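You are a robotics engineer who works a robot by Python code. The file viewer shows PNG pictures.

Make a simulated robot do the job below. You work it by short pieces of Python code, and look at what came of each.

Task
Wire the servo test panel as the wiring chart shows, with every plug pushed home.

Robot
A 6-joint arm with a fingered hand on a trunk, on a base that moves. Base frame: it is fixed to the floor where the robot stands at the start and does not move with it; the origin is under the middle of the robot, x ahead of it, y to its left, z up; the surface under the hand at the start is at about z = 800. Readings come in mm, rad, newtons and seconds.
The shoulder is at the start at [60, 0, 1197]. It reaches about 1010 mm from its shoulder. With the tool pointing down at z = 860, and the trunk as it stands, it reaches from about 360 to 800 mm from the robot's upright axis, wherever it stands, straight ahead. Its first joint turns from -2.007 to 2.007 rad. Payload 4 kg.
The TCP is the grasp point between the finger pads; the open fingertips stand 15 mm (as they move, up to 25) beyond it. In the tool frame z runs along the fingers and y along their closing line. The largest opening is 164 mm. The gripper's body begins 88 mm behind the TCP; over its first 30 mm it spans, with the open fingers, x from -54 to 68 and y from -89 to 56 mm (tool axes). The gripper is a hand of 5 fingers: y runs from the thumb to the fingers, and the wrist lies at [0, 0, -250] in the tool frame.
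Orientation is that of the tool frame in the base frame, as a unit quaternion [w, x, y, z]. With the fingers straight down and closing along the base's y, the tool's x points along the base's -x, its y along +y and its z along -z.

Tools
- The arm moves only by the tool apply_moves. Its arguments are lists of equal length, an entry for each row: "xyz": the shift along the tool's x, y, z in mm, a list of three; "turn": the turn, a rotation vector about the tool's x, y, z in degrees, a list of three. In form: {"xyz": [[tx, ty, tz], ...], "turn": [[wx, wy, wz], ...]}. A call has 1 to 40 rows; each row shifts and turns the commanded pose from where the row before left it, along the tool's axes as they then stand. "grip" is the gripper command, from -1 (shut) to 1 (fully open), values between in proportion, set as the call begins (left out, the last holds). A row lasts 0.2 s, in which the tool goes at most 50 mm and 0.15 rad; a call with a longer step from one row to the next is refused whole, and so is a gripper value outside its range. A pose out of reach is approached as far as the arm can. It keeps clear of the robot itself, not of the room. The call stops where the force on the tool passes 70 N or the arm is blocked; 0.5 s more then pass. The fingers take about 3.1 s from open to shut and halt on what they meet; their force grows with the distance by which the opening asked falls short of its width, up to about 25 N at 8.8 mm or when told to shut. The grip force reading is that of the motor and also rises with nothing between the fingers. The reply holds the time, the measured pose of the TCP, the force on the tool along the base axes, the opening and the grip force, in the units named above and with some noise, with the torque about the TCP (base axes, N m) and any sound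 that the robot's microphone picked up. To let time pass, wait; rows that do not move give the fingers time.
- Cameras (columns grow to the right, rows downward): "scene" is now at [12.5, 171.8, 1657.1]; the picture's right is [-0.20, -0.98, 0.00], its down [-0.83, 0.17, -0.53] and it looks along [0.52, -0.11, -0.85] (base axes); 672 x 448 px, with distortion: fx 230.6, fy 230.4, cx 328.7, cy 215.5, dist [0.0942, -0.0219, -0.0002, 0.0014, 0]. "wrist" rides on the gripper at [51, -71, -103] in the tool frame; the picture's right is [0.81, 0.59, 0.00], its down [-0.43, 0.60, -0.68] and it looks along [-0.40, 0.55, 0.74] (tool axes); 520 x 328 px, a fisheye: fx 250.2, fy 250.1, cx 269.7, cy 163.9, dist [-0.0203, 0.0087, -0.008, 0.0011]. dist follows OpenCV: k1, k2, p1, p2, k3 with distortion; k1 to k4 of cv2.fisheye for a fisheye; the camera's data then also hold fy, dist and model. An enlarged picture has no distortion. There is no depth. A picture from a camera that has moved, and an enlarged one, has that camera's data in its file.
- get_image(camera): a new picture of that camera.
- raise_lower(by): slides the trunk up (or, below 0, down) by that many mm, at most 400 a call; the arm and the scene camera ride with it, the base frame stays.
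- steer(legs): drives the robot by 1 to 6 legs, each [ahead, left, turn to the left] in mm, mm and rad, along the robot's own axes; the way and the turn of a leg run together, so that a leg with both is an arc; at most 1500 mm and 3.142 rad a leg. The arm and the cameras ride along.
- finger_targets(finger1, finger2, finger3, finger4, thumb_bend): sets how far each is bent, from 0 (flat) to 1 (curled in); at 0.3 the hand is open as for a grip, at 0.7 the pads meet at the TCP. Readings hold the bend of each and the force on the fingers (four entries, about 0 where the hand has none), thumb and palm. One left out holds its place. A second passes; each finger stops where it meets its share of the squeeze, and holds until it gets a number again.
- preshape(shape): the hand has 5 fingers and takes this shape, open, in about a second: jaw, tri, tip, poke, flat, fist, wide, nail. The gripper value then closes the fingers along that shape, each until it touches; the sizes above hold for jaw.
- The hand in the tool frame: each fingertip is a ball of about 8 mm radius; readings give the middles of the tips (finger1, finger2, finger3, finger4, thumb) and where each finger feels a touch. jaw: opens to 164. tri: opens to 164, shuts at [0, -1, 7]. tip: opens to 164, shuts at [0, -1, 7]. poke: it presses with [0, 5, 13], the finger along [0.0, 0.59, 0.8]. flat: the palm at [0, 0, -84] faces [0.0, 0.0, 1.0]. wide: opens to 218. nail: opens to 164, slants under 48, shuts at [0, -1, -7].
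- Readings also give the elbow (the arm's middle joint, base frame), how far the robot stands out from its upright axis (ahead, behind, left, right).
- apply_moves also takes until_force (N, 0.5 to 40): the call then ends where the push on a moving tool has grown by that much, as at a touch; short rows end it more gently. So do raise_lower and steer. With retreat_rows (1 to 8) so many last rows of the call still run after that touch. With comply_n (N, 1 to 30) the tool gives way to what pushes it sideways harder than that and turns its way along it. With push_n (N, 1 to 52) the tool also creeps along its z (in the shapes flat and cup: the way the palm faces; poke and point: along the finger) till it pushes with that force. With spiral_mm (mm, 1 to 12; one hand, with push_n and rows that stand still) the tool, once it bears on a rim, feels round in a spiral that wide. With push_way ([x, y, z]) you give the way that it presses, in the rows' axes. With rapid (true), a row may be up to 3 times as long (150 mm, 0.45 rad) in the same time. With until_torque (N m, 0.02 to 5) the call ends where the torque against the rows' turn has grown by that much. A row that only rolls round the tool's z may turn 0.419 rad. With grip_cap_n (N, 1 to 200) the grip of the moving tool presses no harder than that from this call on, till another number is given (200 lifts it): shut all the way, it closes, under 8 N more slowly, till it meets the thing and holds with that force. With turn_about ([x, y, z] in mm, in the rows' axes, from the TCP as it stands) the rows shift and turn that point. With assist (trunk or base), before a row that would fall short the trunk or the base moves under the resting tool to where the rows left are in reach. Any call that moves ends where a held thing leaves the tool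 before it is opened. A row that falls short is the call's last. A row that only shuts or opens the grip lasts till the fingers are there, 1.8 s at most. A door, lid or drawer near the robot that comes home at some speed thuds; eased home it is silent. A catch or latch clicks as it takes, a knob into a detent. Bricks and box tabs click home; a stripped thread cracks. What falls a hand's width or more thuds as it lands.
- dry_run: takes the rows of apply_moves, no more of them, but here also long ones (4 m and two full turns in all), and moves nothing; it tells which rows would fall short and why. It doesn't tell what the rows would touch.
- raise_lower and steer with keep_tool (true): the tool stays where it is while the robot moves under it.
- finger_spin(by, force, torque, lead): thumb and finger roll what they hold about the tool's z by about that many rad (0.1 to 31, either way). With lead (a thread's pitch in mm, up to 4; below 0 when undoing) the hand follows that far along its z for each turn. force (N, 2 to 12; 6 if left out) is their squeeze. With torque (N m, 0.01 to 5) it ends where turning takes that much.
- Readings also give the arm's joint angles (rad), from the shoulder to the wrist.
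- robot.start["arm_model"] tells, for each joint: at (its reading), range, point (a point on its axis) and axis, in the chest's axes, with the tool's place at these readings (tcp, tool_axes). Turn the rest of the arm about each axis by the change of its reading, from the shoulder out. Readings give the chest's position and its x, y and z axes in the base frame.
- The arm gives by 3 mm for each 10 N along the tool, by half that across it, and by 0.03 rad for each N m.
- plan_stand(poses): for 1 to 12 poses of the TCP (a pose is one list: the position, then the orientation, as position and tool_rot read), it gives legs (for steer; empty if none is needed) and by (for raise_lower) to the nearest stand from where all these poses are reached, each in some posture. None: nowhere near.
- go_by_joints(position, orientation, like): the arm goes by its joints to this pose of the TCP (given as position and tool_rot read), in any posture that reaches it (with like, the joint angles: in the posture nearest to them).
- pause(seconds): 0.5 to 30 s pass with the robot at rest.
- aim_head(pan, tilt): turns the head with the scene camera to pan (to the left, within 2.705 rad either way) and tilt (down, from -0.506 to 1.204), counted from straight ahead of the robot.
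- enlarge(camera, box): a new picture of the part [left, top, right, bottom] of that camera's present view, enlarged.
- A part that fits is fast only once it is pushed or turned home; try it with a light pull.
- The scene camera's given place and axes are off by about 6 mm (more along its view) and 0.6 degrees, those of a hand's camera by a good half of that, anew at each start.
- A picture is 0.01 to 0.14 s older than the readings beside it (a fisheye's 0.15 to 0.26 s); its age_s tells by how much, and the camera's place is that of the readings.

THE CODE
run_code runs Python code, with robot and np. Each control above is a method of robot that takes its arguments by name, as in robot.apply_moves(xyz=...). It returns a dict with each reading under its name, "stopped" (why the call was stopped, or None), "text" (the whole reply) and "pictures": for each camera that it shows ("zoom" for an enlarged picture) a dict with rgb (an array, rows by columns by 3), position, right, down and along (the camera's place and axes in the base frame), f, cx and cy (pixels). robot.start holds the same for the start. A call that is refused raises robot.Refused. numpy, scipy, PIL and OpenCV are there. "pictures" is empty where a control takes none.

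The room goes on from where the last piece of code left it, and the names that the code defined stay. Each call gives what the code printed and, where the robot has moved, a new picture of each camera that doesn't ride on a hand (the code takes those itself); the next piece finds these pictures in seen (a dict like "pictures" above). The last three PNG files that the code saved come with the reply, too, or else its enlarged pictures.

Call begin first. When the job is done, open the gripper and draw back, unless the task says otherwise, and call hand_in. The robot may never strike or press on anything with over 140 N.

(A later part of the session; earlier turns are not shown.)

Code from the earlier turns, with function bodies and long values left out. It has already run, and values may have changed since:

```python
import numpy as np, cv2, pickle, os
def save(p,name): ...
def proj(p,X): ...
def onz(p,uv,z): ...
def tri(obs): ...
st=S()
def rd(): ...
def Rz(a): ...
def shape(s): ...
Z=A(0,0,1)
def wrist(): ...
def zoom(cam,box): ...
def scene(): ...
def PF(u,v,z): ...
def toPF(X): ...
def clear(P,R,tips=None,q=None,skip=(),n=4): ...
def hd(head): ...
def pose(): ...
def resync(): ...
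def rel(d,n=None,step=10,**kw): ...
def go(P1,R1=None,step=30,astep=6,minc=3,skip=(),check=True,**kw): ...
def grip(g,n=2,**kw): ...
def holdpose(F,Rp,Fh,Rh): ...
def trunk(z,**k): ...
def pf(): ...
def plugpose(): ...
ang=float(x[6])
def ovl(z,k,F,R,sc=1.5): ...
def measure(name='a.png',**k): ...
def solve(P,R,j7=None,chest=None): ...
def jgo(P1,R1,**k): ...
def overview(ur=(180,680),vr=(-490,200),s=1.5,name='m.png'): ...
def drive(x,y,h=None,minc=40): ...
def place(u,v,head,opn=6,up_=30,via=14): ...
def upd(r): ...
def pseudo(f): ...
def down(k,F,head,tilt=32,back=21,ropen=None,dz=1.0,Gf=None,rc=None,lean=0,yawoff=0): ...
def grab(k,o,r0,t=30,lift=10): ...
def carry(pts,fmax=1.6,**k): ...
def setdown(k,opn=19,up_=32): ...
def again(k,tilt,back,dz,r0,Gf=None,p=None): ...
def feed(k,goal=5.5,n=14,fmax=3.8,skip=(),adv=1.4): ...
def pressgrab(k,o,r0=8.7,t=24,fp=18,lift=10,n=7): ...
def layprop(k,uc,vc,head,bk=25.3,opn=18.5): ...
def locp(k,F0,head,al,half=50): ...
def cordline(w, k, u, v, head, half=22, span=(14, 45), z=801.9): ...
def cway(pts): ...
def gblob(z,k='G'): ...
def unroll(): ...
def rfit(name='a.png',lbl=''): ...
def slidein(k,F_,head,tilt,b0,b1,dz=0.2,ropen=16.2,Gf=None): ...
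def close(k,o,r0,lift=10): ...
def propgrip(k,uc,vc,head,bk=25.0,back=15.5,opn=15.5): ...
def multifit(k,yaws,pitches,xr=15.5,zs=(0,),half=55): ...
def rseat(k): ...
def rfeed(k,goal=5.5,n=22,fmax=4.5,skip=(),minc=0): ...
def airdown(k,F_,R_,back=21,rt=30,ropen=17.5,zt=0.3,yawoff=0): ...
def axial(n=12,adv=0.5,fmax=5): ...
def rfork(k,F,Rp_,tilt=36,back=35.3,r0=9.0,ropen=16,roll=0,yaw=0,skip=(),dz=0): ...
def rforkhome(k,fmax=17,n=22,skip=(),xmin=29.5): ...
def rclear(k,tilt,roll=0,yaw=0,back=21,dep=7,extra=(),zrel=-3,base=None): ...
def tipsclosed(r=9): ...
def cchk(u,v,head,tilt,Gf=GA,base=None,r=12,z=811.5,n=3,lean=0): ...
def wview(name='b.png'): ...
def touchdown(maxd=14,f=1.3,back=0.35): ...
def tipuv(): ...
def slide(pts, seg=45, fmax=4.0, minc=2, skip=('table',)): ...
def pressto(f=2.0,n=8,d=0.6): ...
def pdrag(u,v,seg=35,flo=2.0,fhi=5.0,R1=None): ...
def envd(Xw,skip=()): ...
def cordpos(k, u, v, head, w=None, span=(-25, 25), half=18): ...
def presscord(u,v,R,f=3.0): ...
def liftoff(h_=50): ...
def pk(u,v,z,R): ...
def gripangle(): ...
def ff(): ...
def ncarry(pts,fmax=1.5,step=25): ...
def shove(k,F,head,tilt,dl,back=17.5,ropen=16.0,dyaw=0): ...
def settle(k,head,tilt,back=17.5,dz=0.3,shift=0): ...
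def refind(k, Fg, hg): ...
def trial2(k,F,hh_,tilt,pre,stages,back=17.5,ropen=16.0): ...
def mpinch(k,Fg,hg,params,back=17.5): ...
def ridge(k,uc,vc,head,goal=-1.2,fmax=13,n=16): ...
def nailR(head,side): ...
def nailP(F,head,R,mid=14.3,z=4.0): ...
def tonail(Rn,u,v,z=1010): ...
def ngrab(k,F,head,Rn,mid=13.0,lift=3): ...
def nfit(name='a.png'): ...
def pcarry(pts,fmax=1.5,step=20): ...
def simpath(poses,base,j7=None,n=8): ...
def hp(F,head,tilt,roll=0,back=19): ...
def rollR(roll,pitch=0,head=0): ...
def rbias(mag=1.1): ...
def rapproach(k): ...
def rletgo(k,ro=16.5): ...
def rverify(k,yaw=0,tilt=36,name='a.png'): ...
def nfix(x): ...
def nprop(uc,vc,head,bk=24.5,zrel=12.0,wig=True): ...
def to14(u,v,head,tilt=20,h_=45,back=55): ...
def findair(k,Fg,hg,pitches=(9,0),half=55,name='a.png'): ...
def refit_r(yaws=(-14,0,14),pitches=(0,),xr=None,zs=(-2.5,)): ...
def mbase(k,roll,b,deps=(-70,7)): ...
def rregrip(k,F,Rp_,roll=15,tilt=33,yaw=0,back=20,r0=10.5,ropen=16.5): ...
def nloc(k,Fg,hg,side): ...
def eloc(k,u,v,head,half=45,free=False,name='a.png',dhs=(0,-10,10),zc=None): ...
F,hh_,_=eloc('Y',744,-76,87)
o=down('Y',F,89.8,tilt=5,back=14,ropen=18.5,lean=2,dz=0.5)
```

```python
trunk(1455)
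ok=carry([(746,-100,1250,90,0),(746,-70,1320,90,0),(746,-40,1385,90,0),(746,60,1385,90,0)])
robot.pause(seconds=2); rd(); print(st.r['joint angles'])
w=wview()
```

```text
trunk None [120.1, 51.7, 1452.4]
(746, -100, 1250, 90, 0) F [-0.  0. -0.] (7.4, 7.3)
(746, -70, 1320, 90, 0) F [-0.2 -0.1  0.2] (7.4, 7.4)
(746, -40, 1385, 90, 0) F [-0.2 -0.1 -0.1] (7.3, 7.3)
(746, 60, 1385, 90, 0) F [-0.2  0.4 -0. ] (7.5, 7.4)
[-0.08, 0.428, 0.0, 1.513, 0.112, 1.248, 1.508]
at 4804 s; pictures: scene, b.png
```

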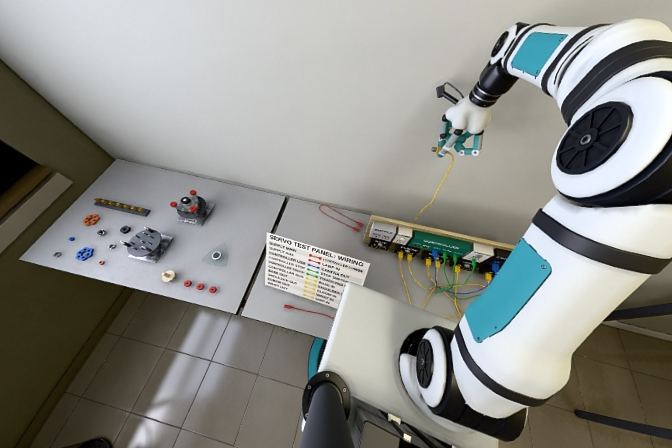

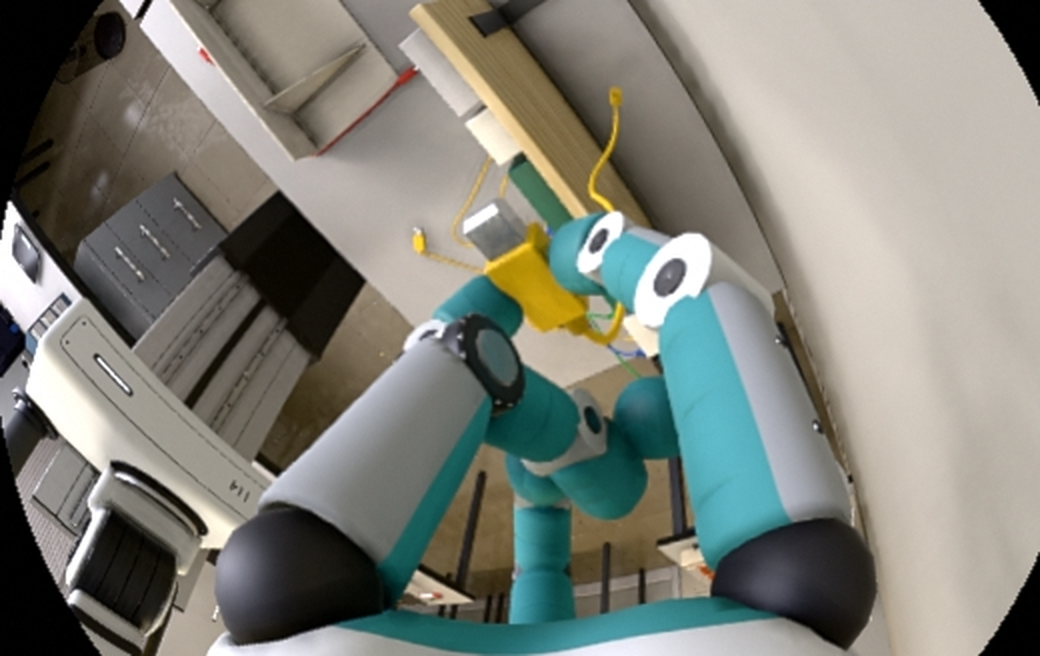

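```python
ok=carry([(746,180,1385,90,0),(740,300,1385,90,0)])
print(st.r['joint angles'])
if ok: ok=carry([(650,300,1385,90,0)])
robot.pause(seconds=2); rd(); print(st.r['joint angles'])
w=wview()
```

```text
(746, 180, 1385, 90, 0) F [-0.1 -0.5  0.2] (7.4, 7.5)
(740, 300, 1385, 90, 0) F [-0.   0.3 -0.4] (7.3, 7.4)
[-0.48, 0.534, 0.0, 1.354, 0.12, 1.255, 1.909]
(650, 300, 1385, 90, 0) F [ 0.1 -0.  -0.2] (7.4, 7.3)
[-0.545, 0.304, 0.0, 1.695, 0.126, 1.138, 1.958]
at 4816 s; pictures: scene, b.png
```

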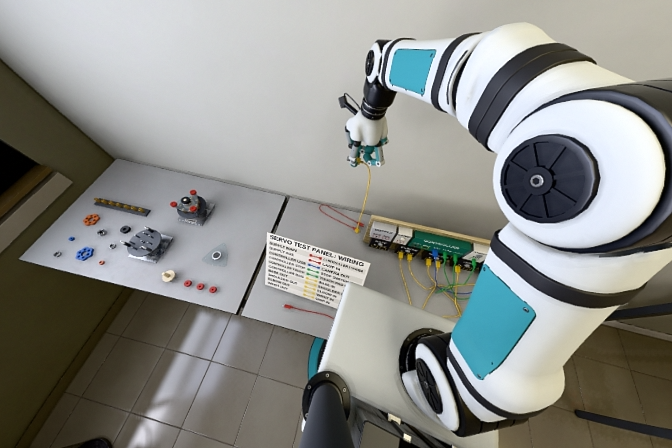

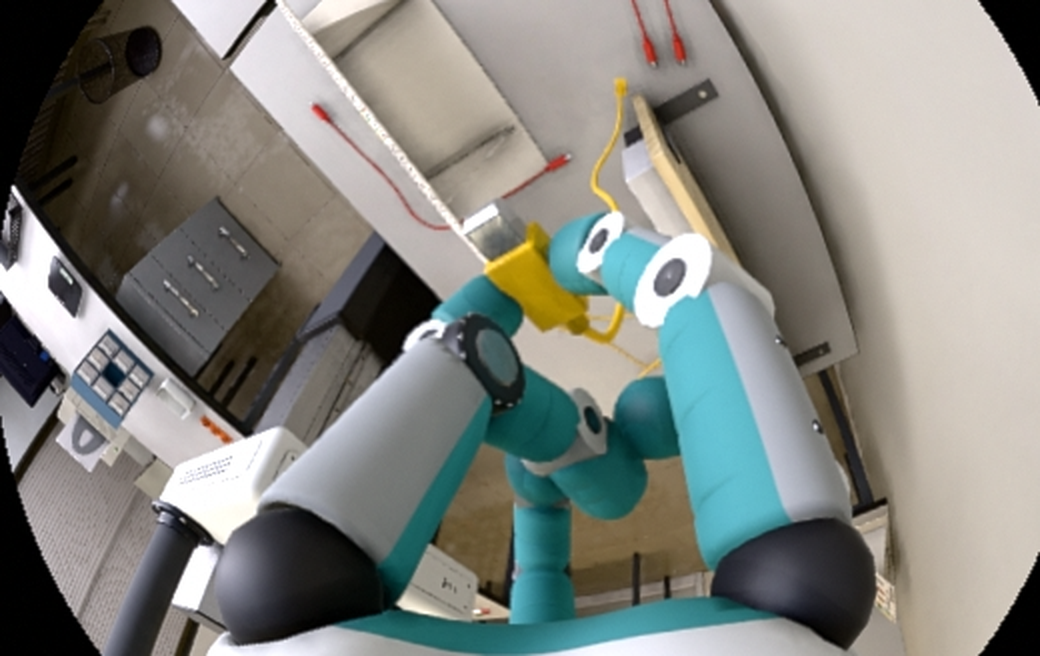

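```python
ok=carry([(562,295,1385,90,0),(560,180,1385,90,0),(555,90,1385,90,0)])
print(st.r['joint angles'])
robot.pause(seconds=2); rd()
w=wview()
print(pseudo(place)); print(pseudo(setdown))
```

```text
(562, 295, 1385, 90, 0) F [-0.1 -0.3  0.3] (7.3, 7.4)
(560, 180, 1385, 90, 0) F [-0.3  0.2 -0.1] (7.4, 7.4)
(555, 90, 1385, 90, 0) F [ 0.4  0.2 -0.3] (7.4, 7.4)
[-0.145, -0.084, 0.0, 2.154, 0.115, 1.11, 1.559]
  st .k =>k Rz ang head + ()1 =>Rp_ PF u, v TZ DIM k [] 'H' [] 2 / + ()3 =>F
  DIM k [] 'round' [] to_bool JF
  plugpose ()0 1 [] =>Rc hpr Rc ()1 =>e, Rp_ Rx e 2 [] ()1 @ =>Rp_
  holdpose F, Rp_ st .Fh st .Rh ()4 unpack_s =>P1, R1
  go P1 Z via * + R1 ()2 quiet go P1 Z 0.3 * + R1 False 3 1.5 ('check', 'step', 'until_force') ()6
  setp RC k [] opn + ()1 relsure Z up_ * 15 ('step',) ()2 ret None
  plugpose ()0 unpack_s =>Fp, Rp_ toPF Fp, Rp_ None None sli2 0 tup2 [] 14 * - ()1 2 [] TZ DIM k [] 'H' [] 2 / + - =>z
  z 5 bool(>) JF quiet rel Z neg z 4 - * 4 ('step',) ()3
  quiet rel Z neg 9 * 1.0 1.2 ('step', 'until_force') ()4
  plugpose ()0 unpack_s =>Fp, Rp_ setp opn ()1 relsure Z up_ * 12 ('step',) ()2 rd ()0
  toPF Fp ()1 hpr Rp_ ()1 0 [] tup2 ret
at 4829 s; pictures: scene, b.png
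```

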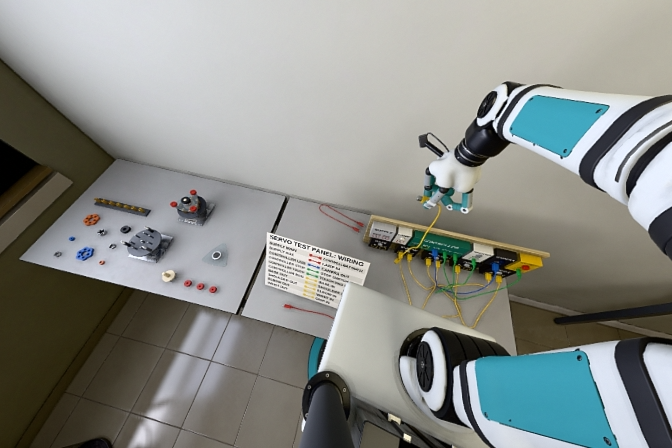

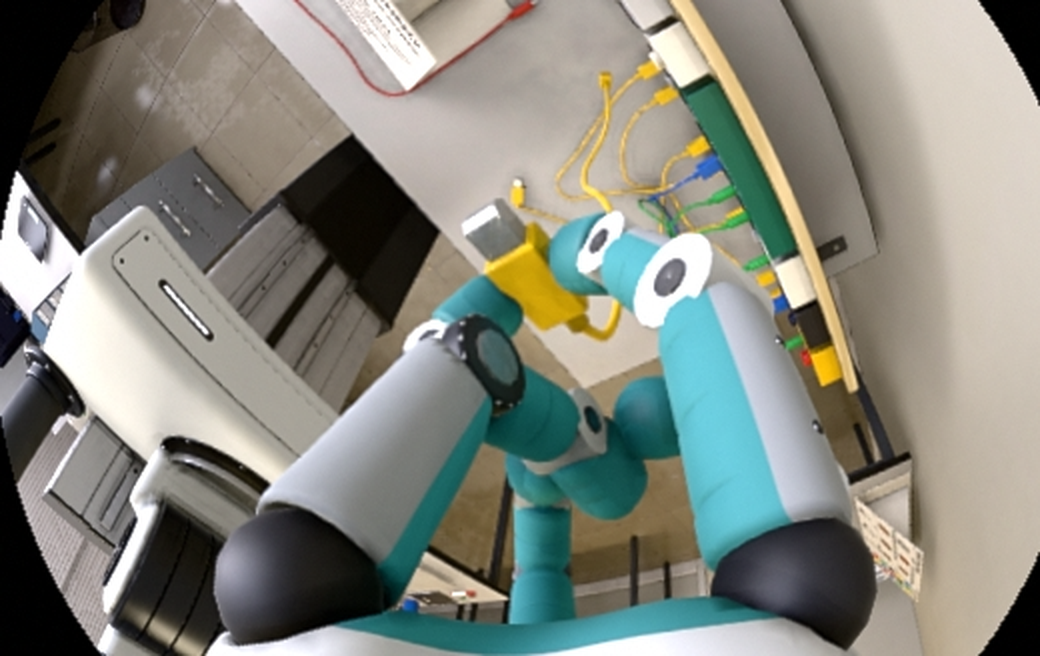

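```python
drive(-128,0,0); print(toPF(plugpose()[0]),pf())
ok=carry([(400,50,1370,90,0),(390,20,1360,135,0),(390,0,1350,180,0),(400,-10,1340,-135,0),(425,-15,1330,-90,0)])
print(st.r['joint angles'])
robot.pause(seconds=3); rd()
w=wview()
```

```text
drive None [-130.0, 0.8, -0.002]
[ 302.69   71.91 1385.89] (7.3, 7.3)
(400, 50, 1370, 90, 0) F [-0.1  0.2 -0. ] (7.3, 7.2)
(390, 20, 1360, 135, 0) F [-0.1 -0.4  0. ] (7.2, 7.3)
(390, 0, 1350, 180, 0) F [-0.1 -0.2 -0.4] (7.3, 7.3)
(400, -10, 1340, -135, 0) F [ 0.3  0.1 -0.2] (7.3, 7.3)
(425, -15, 1330, -90, 0) F [-0.1  0.1 -0.5] (7.2, 7.3)
[-0.134, 0.246, 0.0, 1.916, -0.129, 0.942, -1.461]
at 4854 s; pictures: scene, b.png
```

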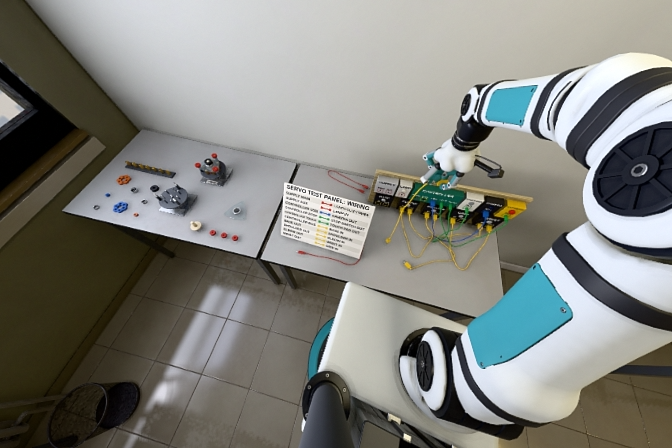

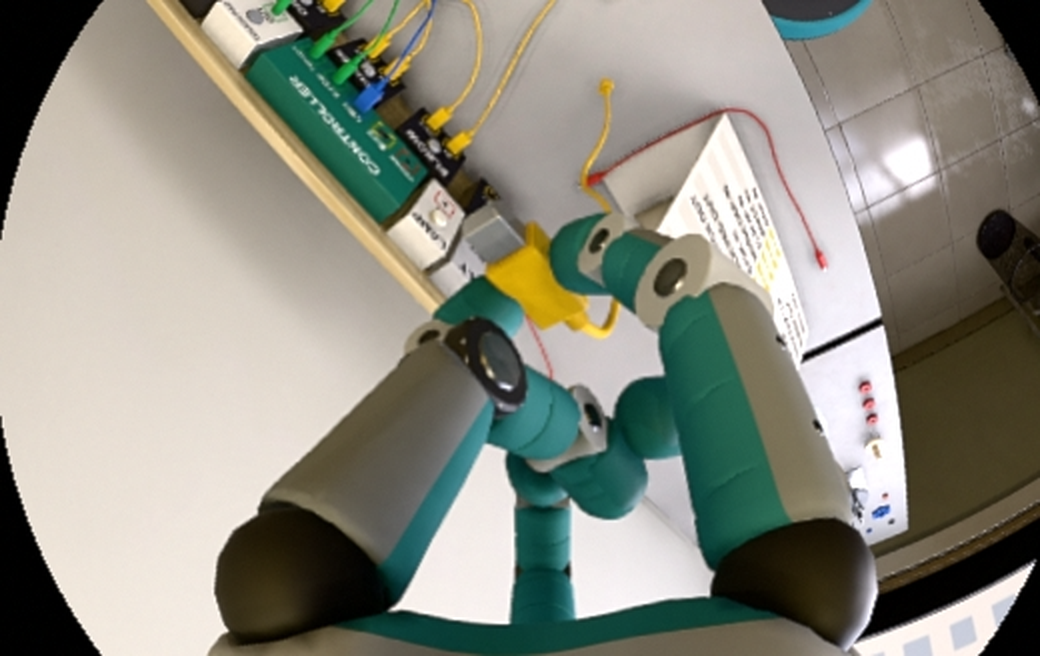

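```python
sc=scene(); w=wrist()
za=zoom('scene',[368,222,408,262]); zb=zoom('wrist',[283,24,323,64])
save(np.hstack([za['rgb'][:440,:600],zb['rgb'][:440]]) if za['rgb'].shape[0]>=440 and zb['rgb'].shape[0]>=440 else za['rgb'],'a.png')
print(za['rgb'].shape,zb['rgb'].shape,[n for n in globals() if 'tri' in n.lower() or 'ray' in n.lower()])
```

```text
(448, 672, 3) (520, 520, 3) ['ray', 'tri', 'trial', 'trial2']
at 4854 s; pictures: a.png
```

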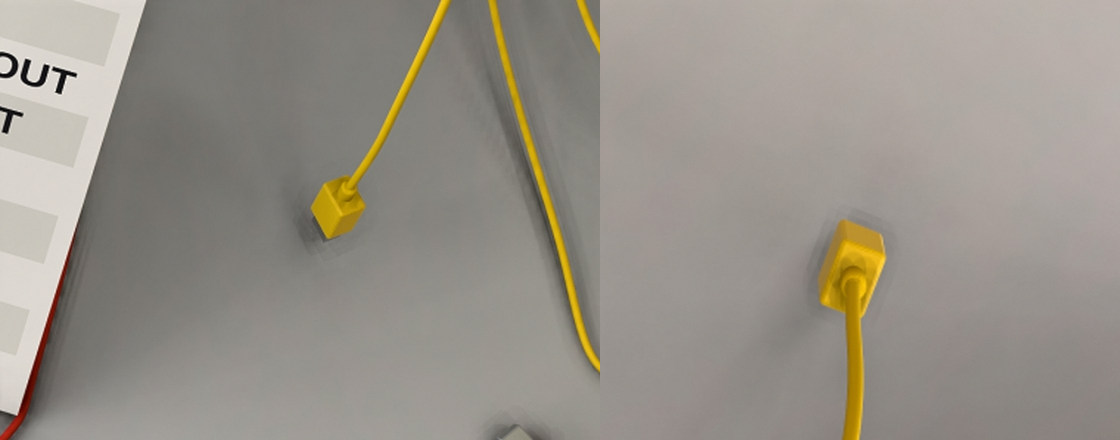

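```python
print(pseudo(tri)); print(pseudo(onz))
```

```text
swap
  np .zeros (3, 3) ()1 =>M np .zeros 3 ()1 =>b
  obs get_iter for_iter unpack_s =>p, uv end_for
  ray p, uv ()2 =>d np .eye 3 ()1 np .outer d, d ()2 - =>Q, M Q += =>M, b Q np .array p 'position' [] ()1 @ += =>b J
  np .linalg .solve|self M, b ()2 =>X
  X, obs get_iter p uv swap lis0 swap get_iter for_iter unpack_s =>p, uv float np .round np .linalg .norm|self proj p, X ()2 A uv ()1 - ()1 1 ()2 ()1 list_app J end_for swap =>uv =>p tup2 ret  swap =>uv =>p reraise
  onplane p, uv 0 0 z tup3 (0, 0, 1) ()4 ret
at 4854 s; pictures: none, as the robot has not moved
```

```python
X,e=tri([(za,(348,189)),(zb,(853-600,284))]); print(toPF(X),e)
zc=X[2]-8
cs=[toPF(onz(zb,(x-600,y),zc)) for x,y in ((834,250),(878,258),(866,316),(820,305))]
print(np.round(cs,1))
d=cs[3]-cs[0]; print('wide axis dir',np.degrees(np.arctan2(d[1],d[0])),np.linalg.norm(d),np.linalg.norm(cs[1]-cs[0]))
```

```text
[427.12  52.84 854.98] [0.0, 0.0]
[[427.8  44.  847. ]
 [419.   52.7 847. ]
 [429.1  63.4 847. ]
 [438.2  53.7 847. ]]
wide axis dir 42.7685163587182 14.169079778651263 12.35210988664608
at 4854 s; pictures: none, as the robot has not moved
```

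```python
ok=carry([(425,-15,1322,-90,0),(400,12,1305,-90,0),(372,42,1272,-90,0),(320,55,1215,-90,0)])
if ok:
    trunk(1300,keep_tool=True)
    ok=carry([(262,45,1140,-90,0),(242,-40,1030,-90,0),(240,-130,920,-90,0),(240,-215,835,-90,0)])
z=overview(ur=(180,680),vr=(-350,250),s=1.8)
```

```text
(425, -15, 1322, -90, 0) F [ 0.  -0.1 -0.4] (7.3, 7.3)
(400, 12, 1305, -90, 0) F [0.  0.2 0. ] (7.2, 7.3)
(372, 42, 1272, -90, 0) F [-0.2 -0.1  0.6] (7.3, 7.3)
(320, 55, 1215, -90, 0) F [-0.  -0.3 -0.2] (7.3, 7.2)
trunk None [-128.3, 5.3, 1300.5]
(262, 45, 1140, -90, 0) F [ 0.   0.1 -0.3] (7.3, 7.3)
(242, -40, 1030, -90, 0) F [-0.2 -0.1 -0.2] (7.2, 7.3)
(240, -130, 920, -90, 0) F [-0.  -0.1 -0.1] (7.3, 7.4)
(240, -215, 835, -90, 0) F [0.1 0.1 0. ] (7.3, 7.3)
at 4878 s; pictures: scene, m.png
```

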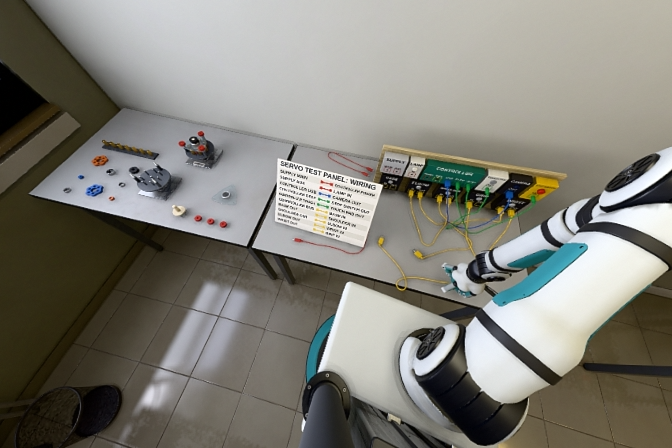

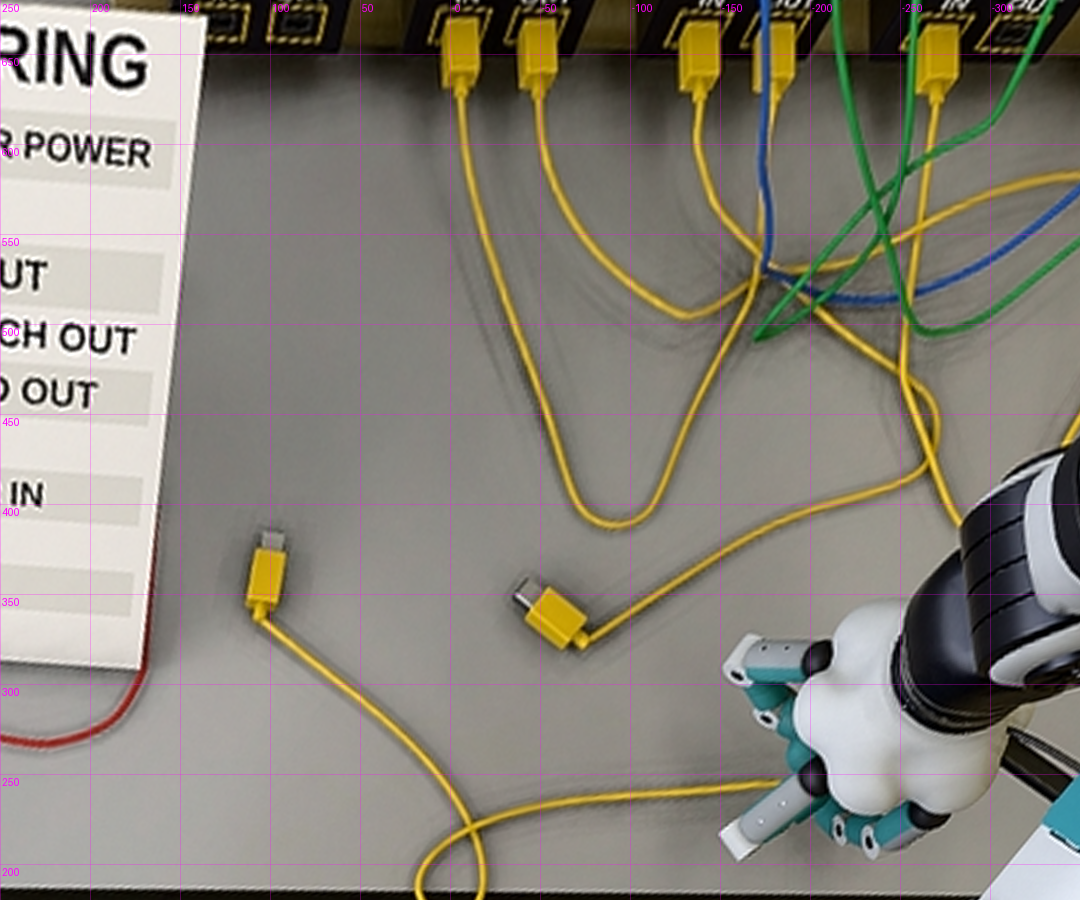

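```python
ok=carry([(255,-270,835,-90,0),(265,-310,830,-90,0)])
z=overview(ur=(150,560),vr=(-400,250),s=1.8)
```

```text
(255, -270, 835, -90, 0) F [ 0.1 -0.3  0.1] (7.4, 7.4)
(265, -310, 830, -90, 0) F [-0.   0.1  0.5] (7.3, 7.3)
at 4882 s; pictures: scene, m.png
```

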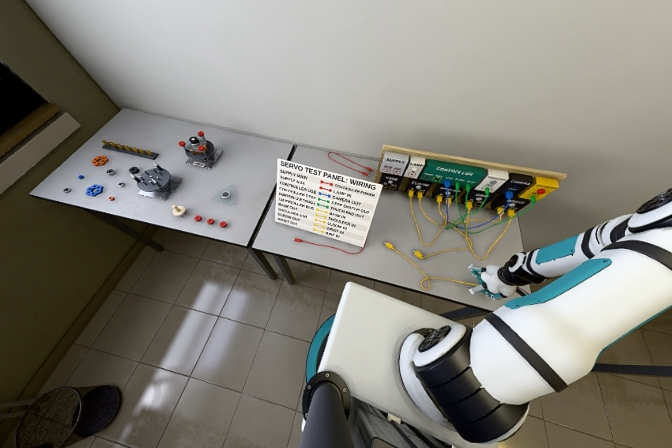

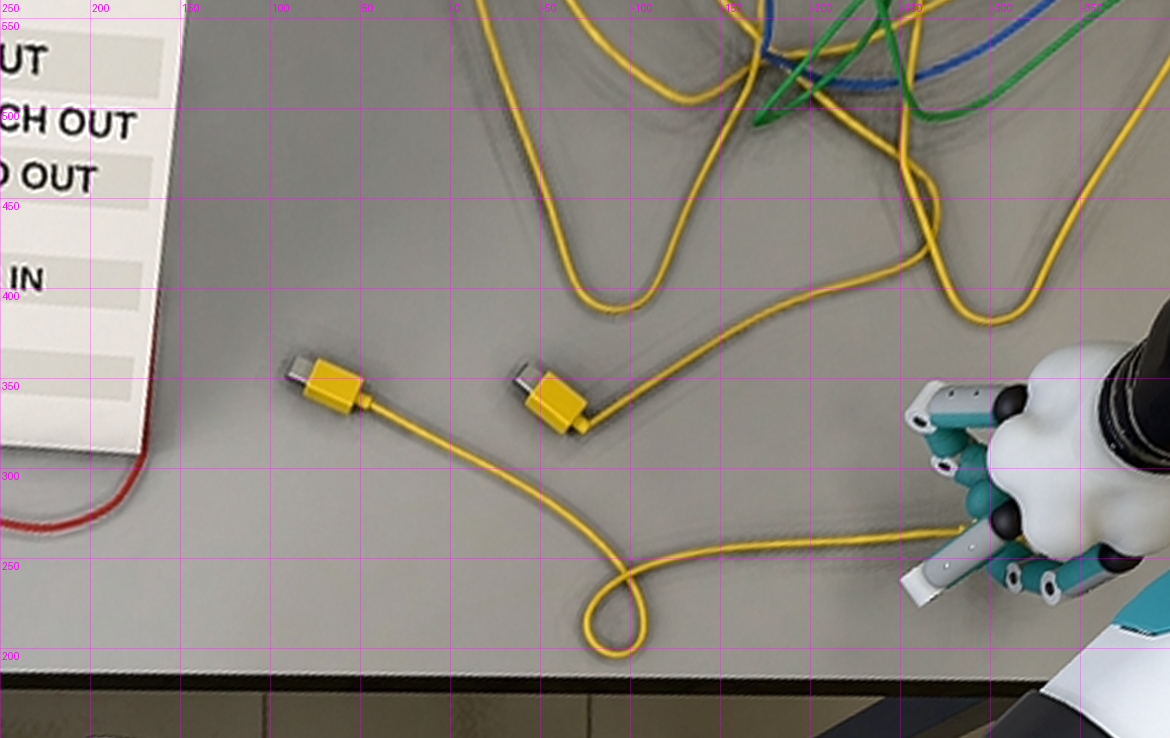

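```python
measure(name=None)
place(270,-305,-80,opn=5,up_=45,via=12); rd()
rel(-hd(-80)*35,step=15); rd()
FyB,hyB,_=eloc('Y',270,-305,-80,free=True)
```

```text
plug [ 264.9  -310.85  831.63] hpr [-90.89  -7.3    0.53] from pinch [13.13  0.64 -5.51] n 66 0.03 F (7.3, 7.3)
eloc [ 269.1 -304.6  804.5] [-88.8   2.7   0.4] 297 0.015
at 4889 s; pictures: scene, a.png
```

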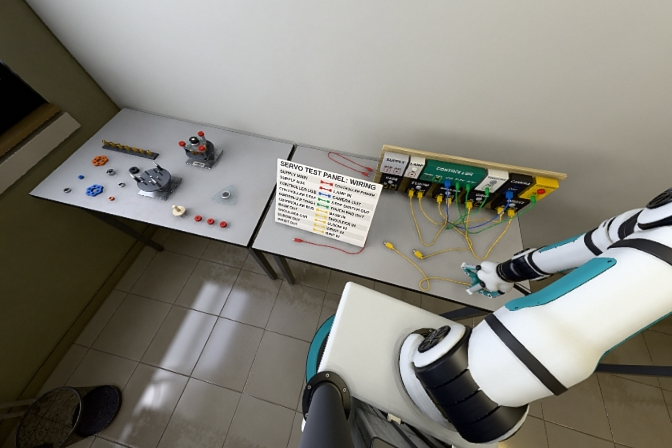

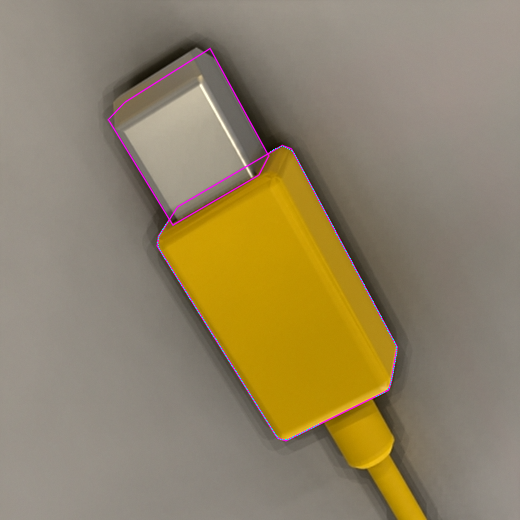

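```python
rel(Z*120,step=25); rd()
drive(-130,300,0)
print(toPF(pose()[0]),st.r['joint angles'])
tonail(nailR(90,-1),240,330,z=1060)
print(st.r['fingertips'],st.r['joint angles'])
Fg=PF(274,478,806.3)
for side in (1,-1):
    Rn=nailR(90,side); Pn=nailP(Fg,90,Rn,12.5); m,q=solve(Pn,Rn)
    print(side,round(m,2),np.round(q,1),clear(Pn,Rn,None,q,skip=('table',))[:3])
z=overview(ur=(180,600),vr=(50,700),s=1.8)
```

```text
drive None [-130.8, 304.1, 0.001]
[289.98  42.35 984.63] [0.602, 0.532, 0.0, 2.168, 0.098, 0.436, -2.543]
Traceback (most recent call last):
  File "code507", line 4, in <module>
    tonail(nailR(90,-1),240,330,z=1060)
    ~~~~~~^^^^^^^^^^^^^^^^^^^^^^^^^^^^^
  File "code416", line 9, in tonail
    jgo(PF(u,v,z),Rn); shape('nail'); grip(-0.72); rd()
    ~~~^^^^^^^^^^^^^^
Exception: no posture -0.04120801345906644 [-0.19  0.06  0.    2.61 -0.    0.48  0.09]
at 4895 s; pictures: scene
```

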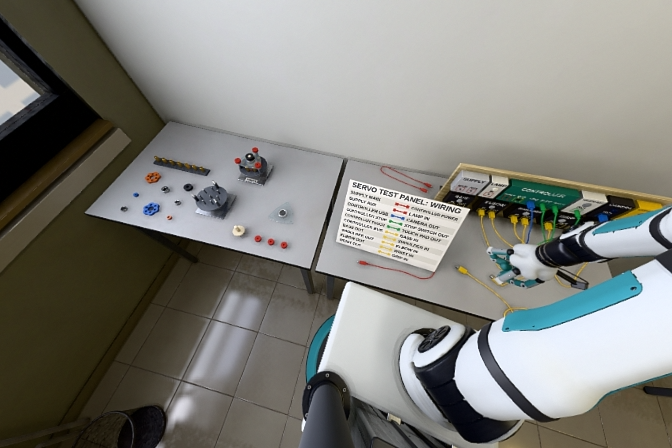

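```python
r=robot.steer(legs=[[-120,0,0]],keep_tool=True); upd(r); rd(); resync()
print(toPF(pose()[0]),st.r['joint angles'])
go(PF(250,20,1060),pose()[1]); 
jgo(PF(230,100,1080),nailR(90,-1)); shape('nail'); grip(-0.72); rd()
print(st.r['fingertips'],st.r['joint angles'])
Fg=PF(274,478,806.3)
for side in (1,-1):
    Rn=nailR(90,side); Pn=nailP(Fg,90,Rn,12.5); m,q=solve(Pn,Rn)
    print(side,round(m,2),np.round(q,1),clear(Pn,Rn,None,q,skip=('table',))[:3])
z=overview(ur=(180,600),vr=(50,700),s=1.8)
```

```text
[ 289.06   44.61 1019.78] [0.471, 0.632, 0.0, 1.834, 0.065, 0.667, -2.375]
[[112.5, -36.8, -11.1], [11.1, 16.1, -7.2], [-11.9, 16.4, -6.9], [-110.2, -35.7, -9.2], [0.6, -20.2, -7.0]] [0.41, 0.358, 0.0, 2.089, -0.007, 0.698, -0.504]
1 0.19 [-0.4  1.1  0.   1.9 -0.   0.2 -2.8] [(9.8, 'chart', 'f1l2'), (10.9, 'foot', 'f1l2'), (356.7, 'upper', 'cam')]
-1 0.73 [-0.4  1.1  0.   1.8 -0.   0.2  0.3] [(16.3, 'chart', 'f3l1'), (17.3, 'foot', 'f3l1'), (403.8, 'upper', 'wrist')]
at 4908 s; pictures: scene, m.png
```

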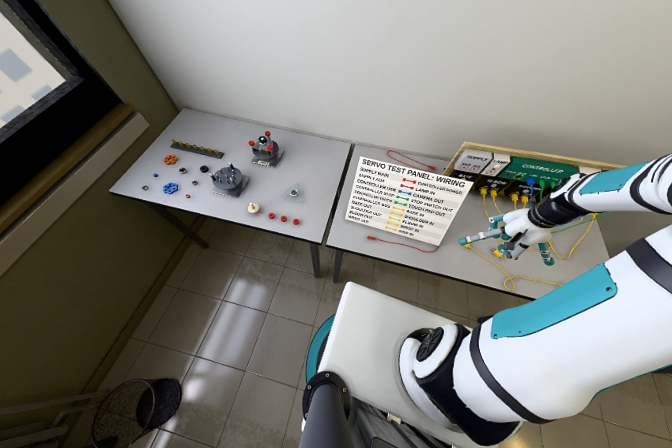

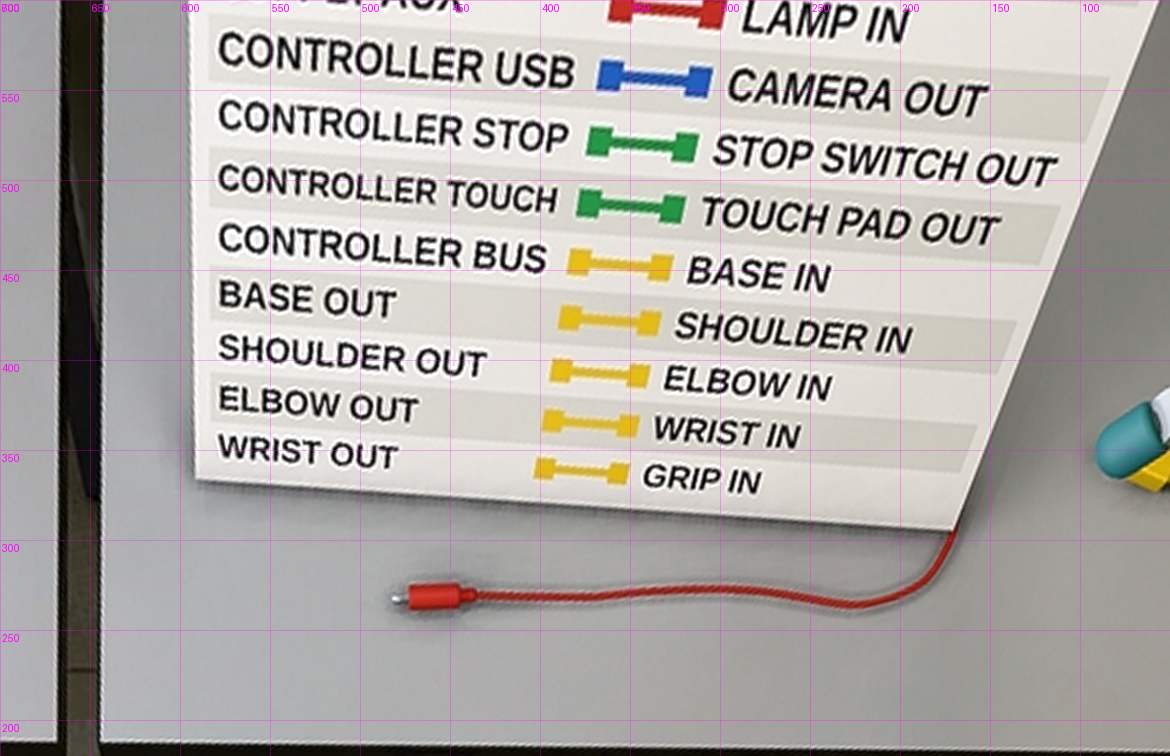

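```python
Rn=nailR(90,-1)
go(PF(235,460,1000),Rn); rd()
F,hh_,n_=nloc('R',PF(270,475,806.3),90,-1)
print(clear(*pose())[:3])
```

```text
nloc [272.4 467.  806.3] [93.   0.2] 227 0.017
[(31.0, 'chart', 'f3l1'), (38.0, 'table', 'f2l1'), (39.5, 'foot', 'f3l1')]
at 4914 s; pictures: scene, b.png
```

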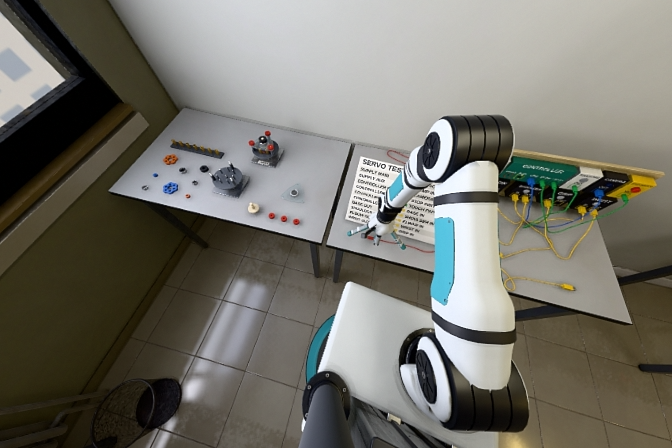

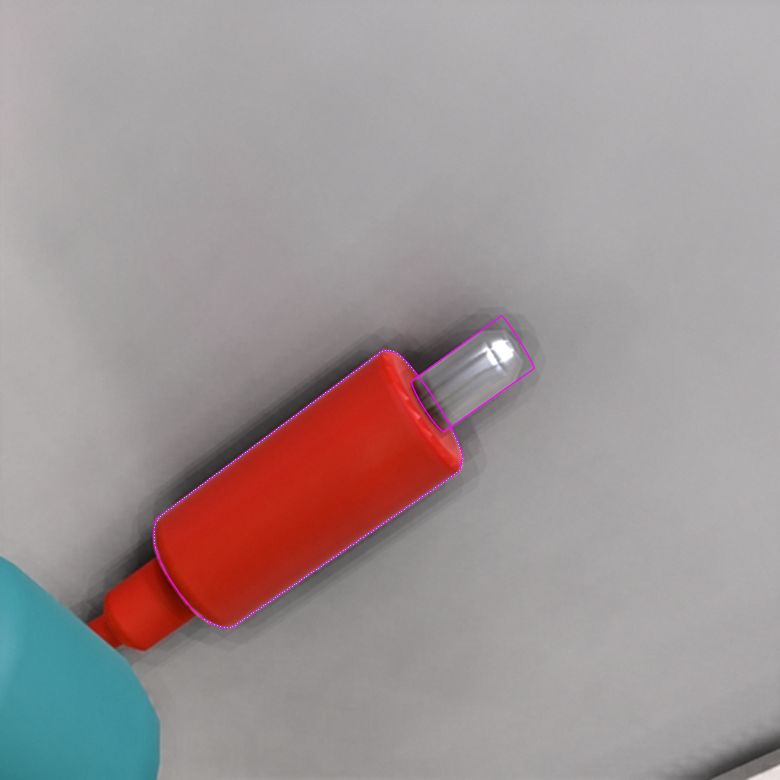

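```python
Rn=nailR(hh_,-1)
ok=ngrab('R',F,hh_,Rn,mid=12.5); print(ok)
nfit()
```

```text
nail None [np.float64(11.3), np.float64(9.0), np.float64(9.4), np.float64(10.3), np.float64(7.8)] 12.8 [0.0, 2.2, 2.2, 0.0, 4.4, 0.0] [None, [8.1, 5.8, -7.7], [-8.1, 4.9, -8.0], None, [-0.6, -7.7, -8.3]]
True
nfit [12.7 -0.7 -5.1] [92.4  1.2] 63 0.021
at 4922 s; pictures: scene, a.png
```

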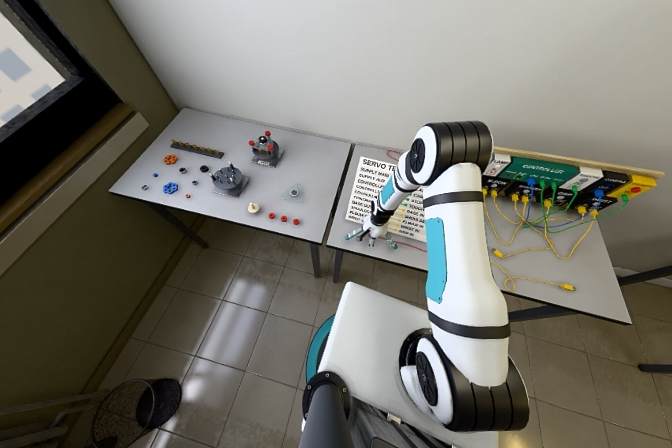

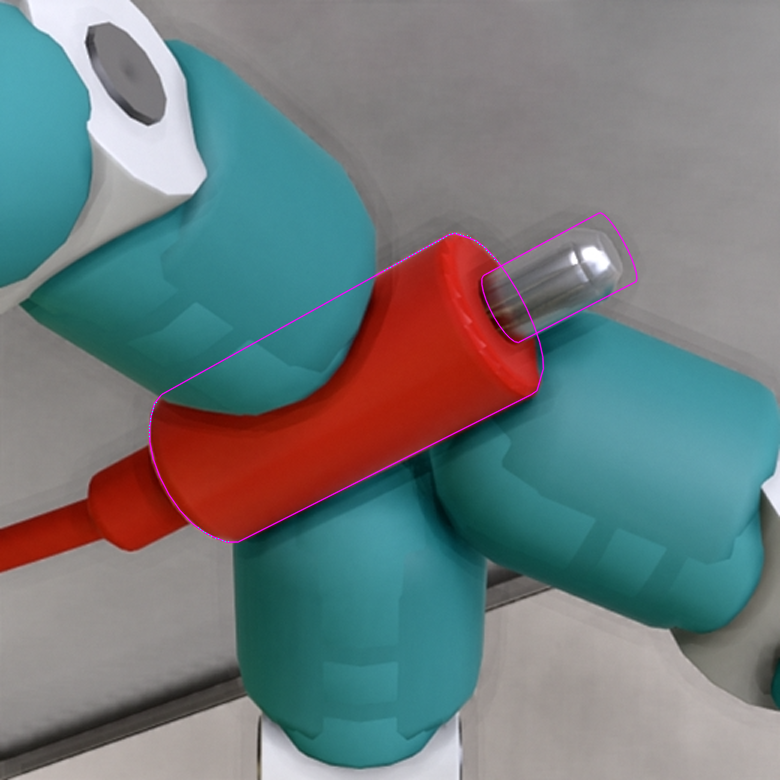

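```python
ok=pcarry([(255,400,890,92),(245,280,980,92),(250,160,1040,92),(300,80,1090,92)])
z=overview(ur=(180,660),vr=(-100,500),s=1.8)
```

```text
(255, 400, 890, 92)  [-0.2 -0.2 -0.3] [2.3, 2.1, 4.3] [0.3 0. ]
(245, 280, 980, 92)  [ 0.2 -0.2 -0.2] [2.7, 2.4, 5.0] [ 0.4 -0.2]
(250, 160, 1040, 92)  [ 0.1 -0.  -0.1] [2.8, 2.3, 5.0] [ 0.6 -0.5]
(300, 80, 1090, 92)  [-0.2 -0.2  0.1] [2.0, 2.2, 4.1] [ 0.8 -0.6]
at 4932 s; pictures: scene, m.png
```

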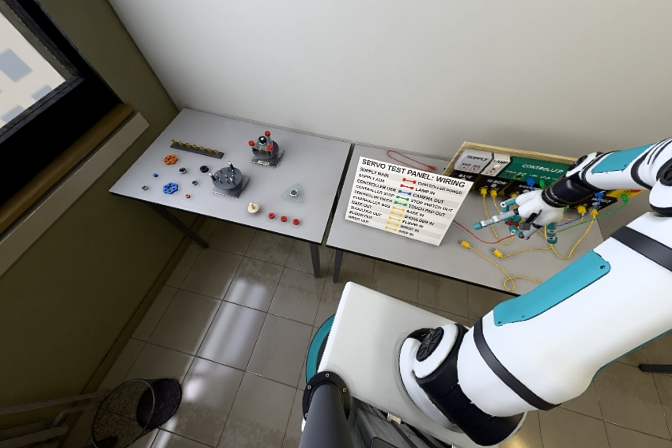

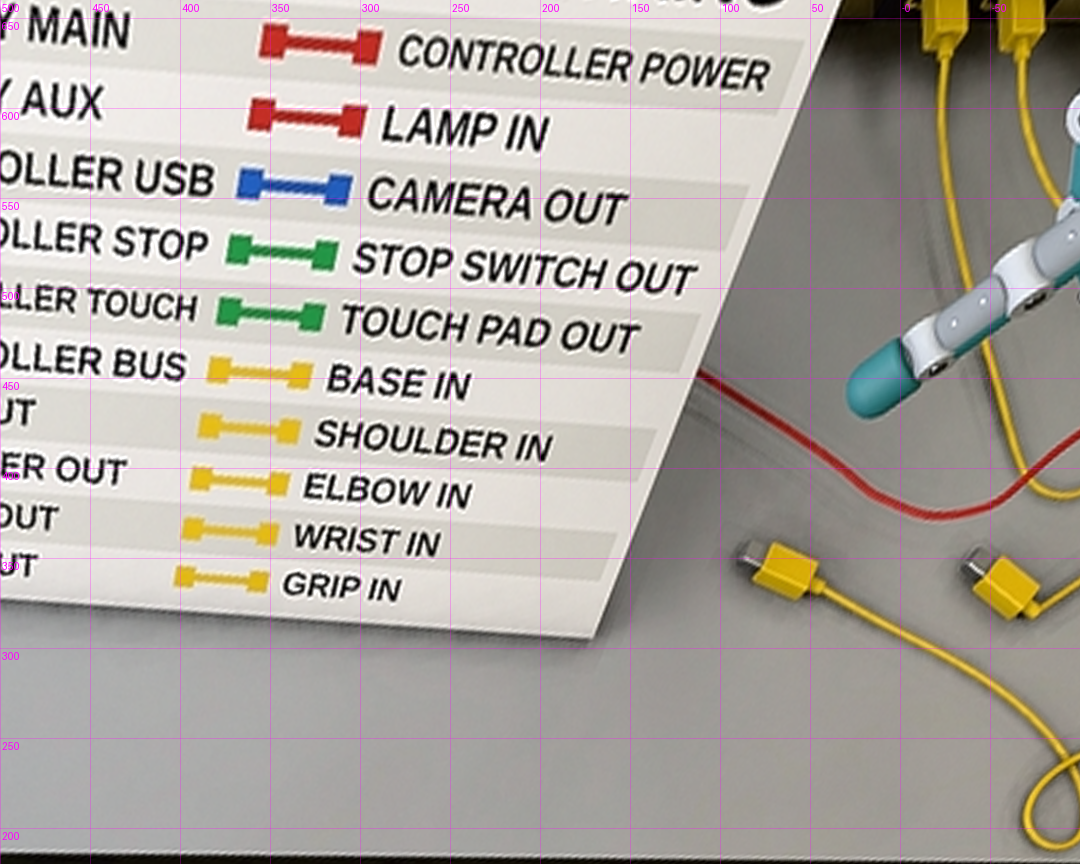

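```python
trunk(1450,keep_tool=True)
ok=pcarry([(390,85,1190,92),(440,100,1280,92),(440,90,1370,92)])
robot.pause(seconds=2); rd()
z=overview(ur=(180,660),vr=(-100,500),s=1.8)
w=wview()
```

```text
trunk None [-249.8, 299.7, 1447.1]
(390, 85, 1190, 92)  [ 0.1 -0.1  0.1] [1.8, 1.9, 3.8] [ 0.8 -0.5]
(440, 100, 1280, 92)  [-0.  -0.2 -0. ] [2.3, 2.4, 4.7] [ 1.1 -0.4]
(440, 90, 1370, 92)  [-0.2 -0.2 -0.4] [2.4, 2.5, 4.6] [ 1.3 -0.4]
at 4945 s; pictures: scene, m.png, b.png
```

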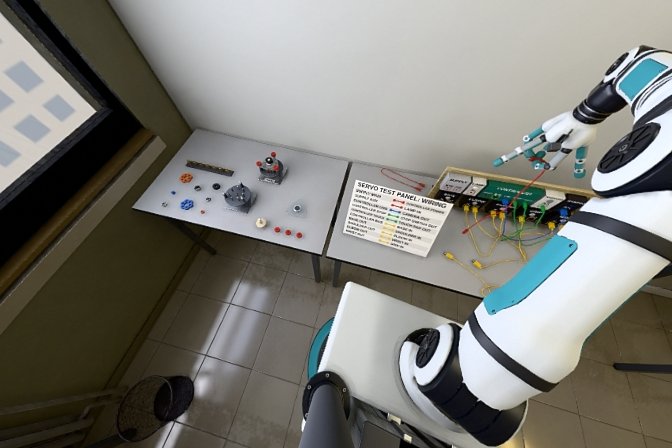

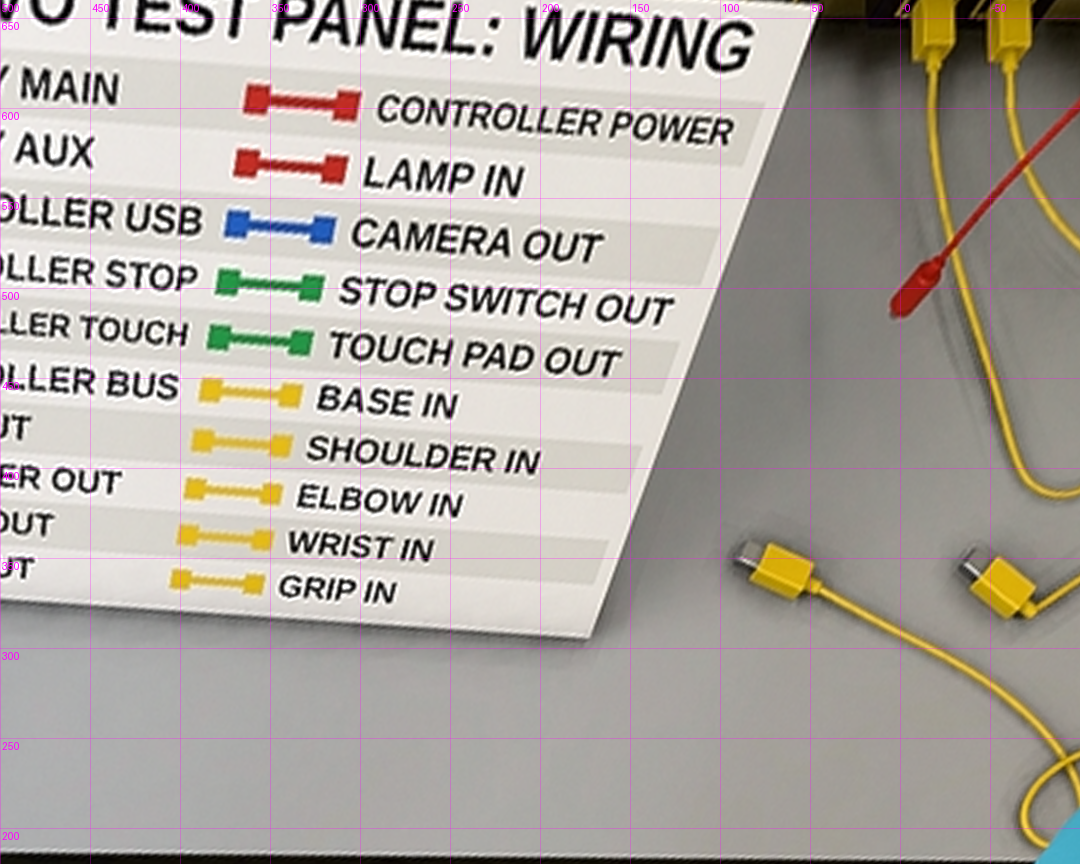

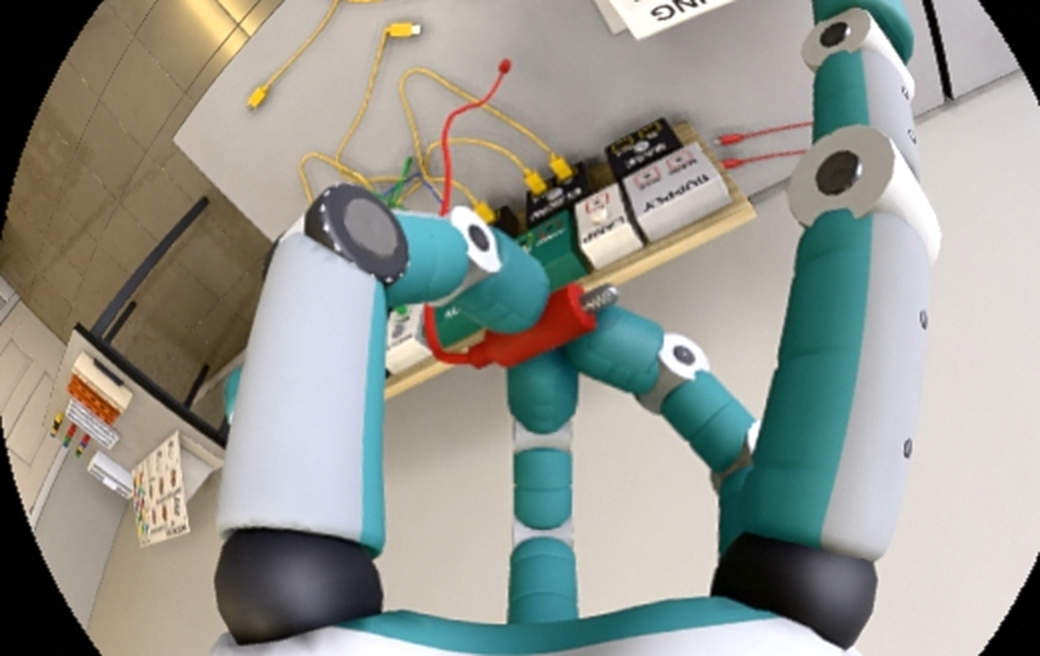

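```python
F_,Rp_=plugpose()
za=zoom('wrist',[195,130,275,210]); 
sc=scene(); uv=proj(sc,F_-Rp_[:,0]*35); zb=zoom('scene',[uv[0]-25,uv[1]-17,uv[0]+25,uv[1]+17])
save(np.hstack([za['rgb'][:440],zb['rgb'][:440]]),'a.png')
zc_=zoom('scene',[445,215,490,245]); zd=zoom('wrist',[235,15,275,55])
save(np.hstack([zc_['rgb'][:440],zd['rgb'][:440]]),'b.png')
```

```text
at 4945 s; pictures: a.png, b.png
```

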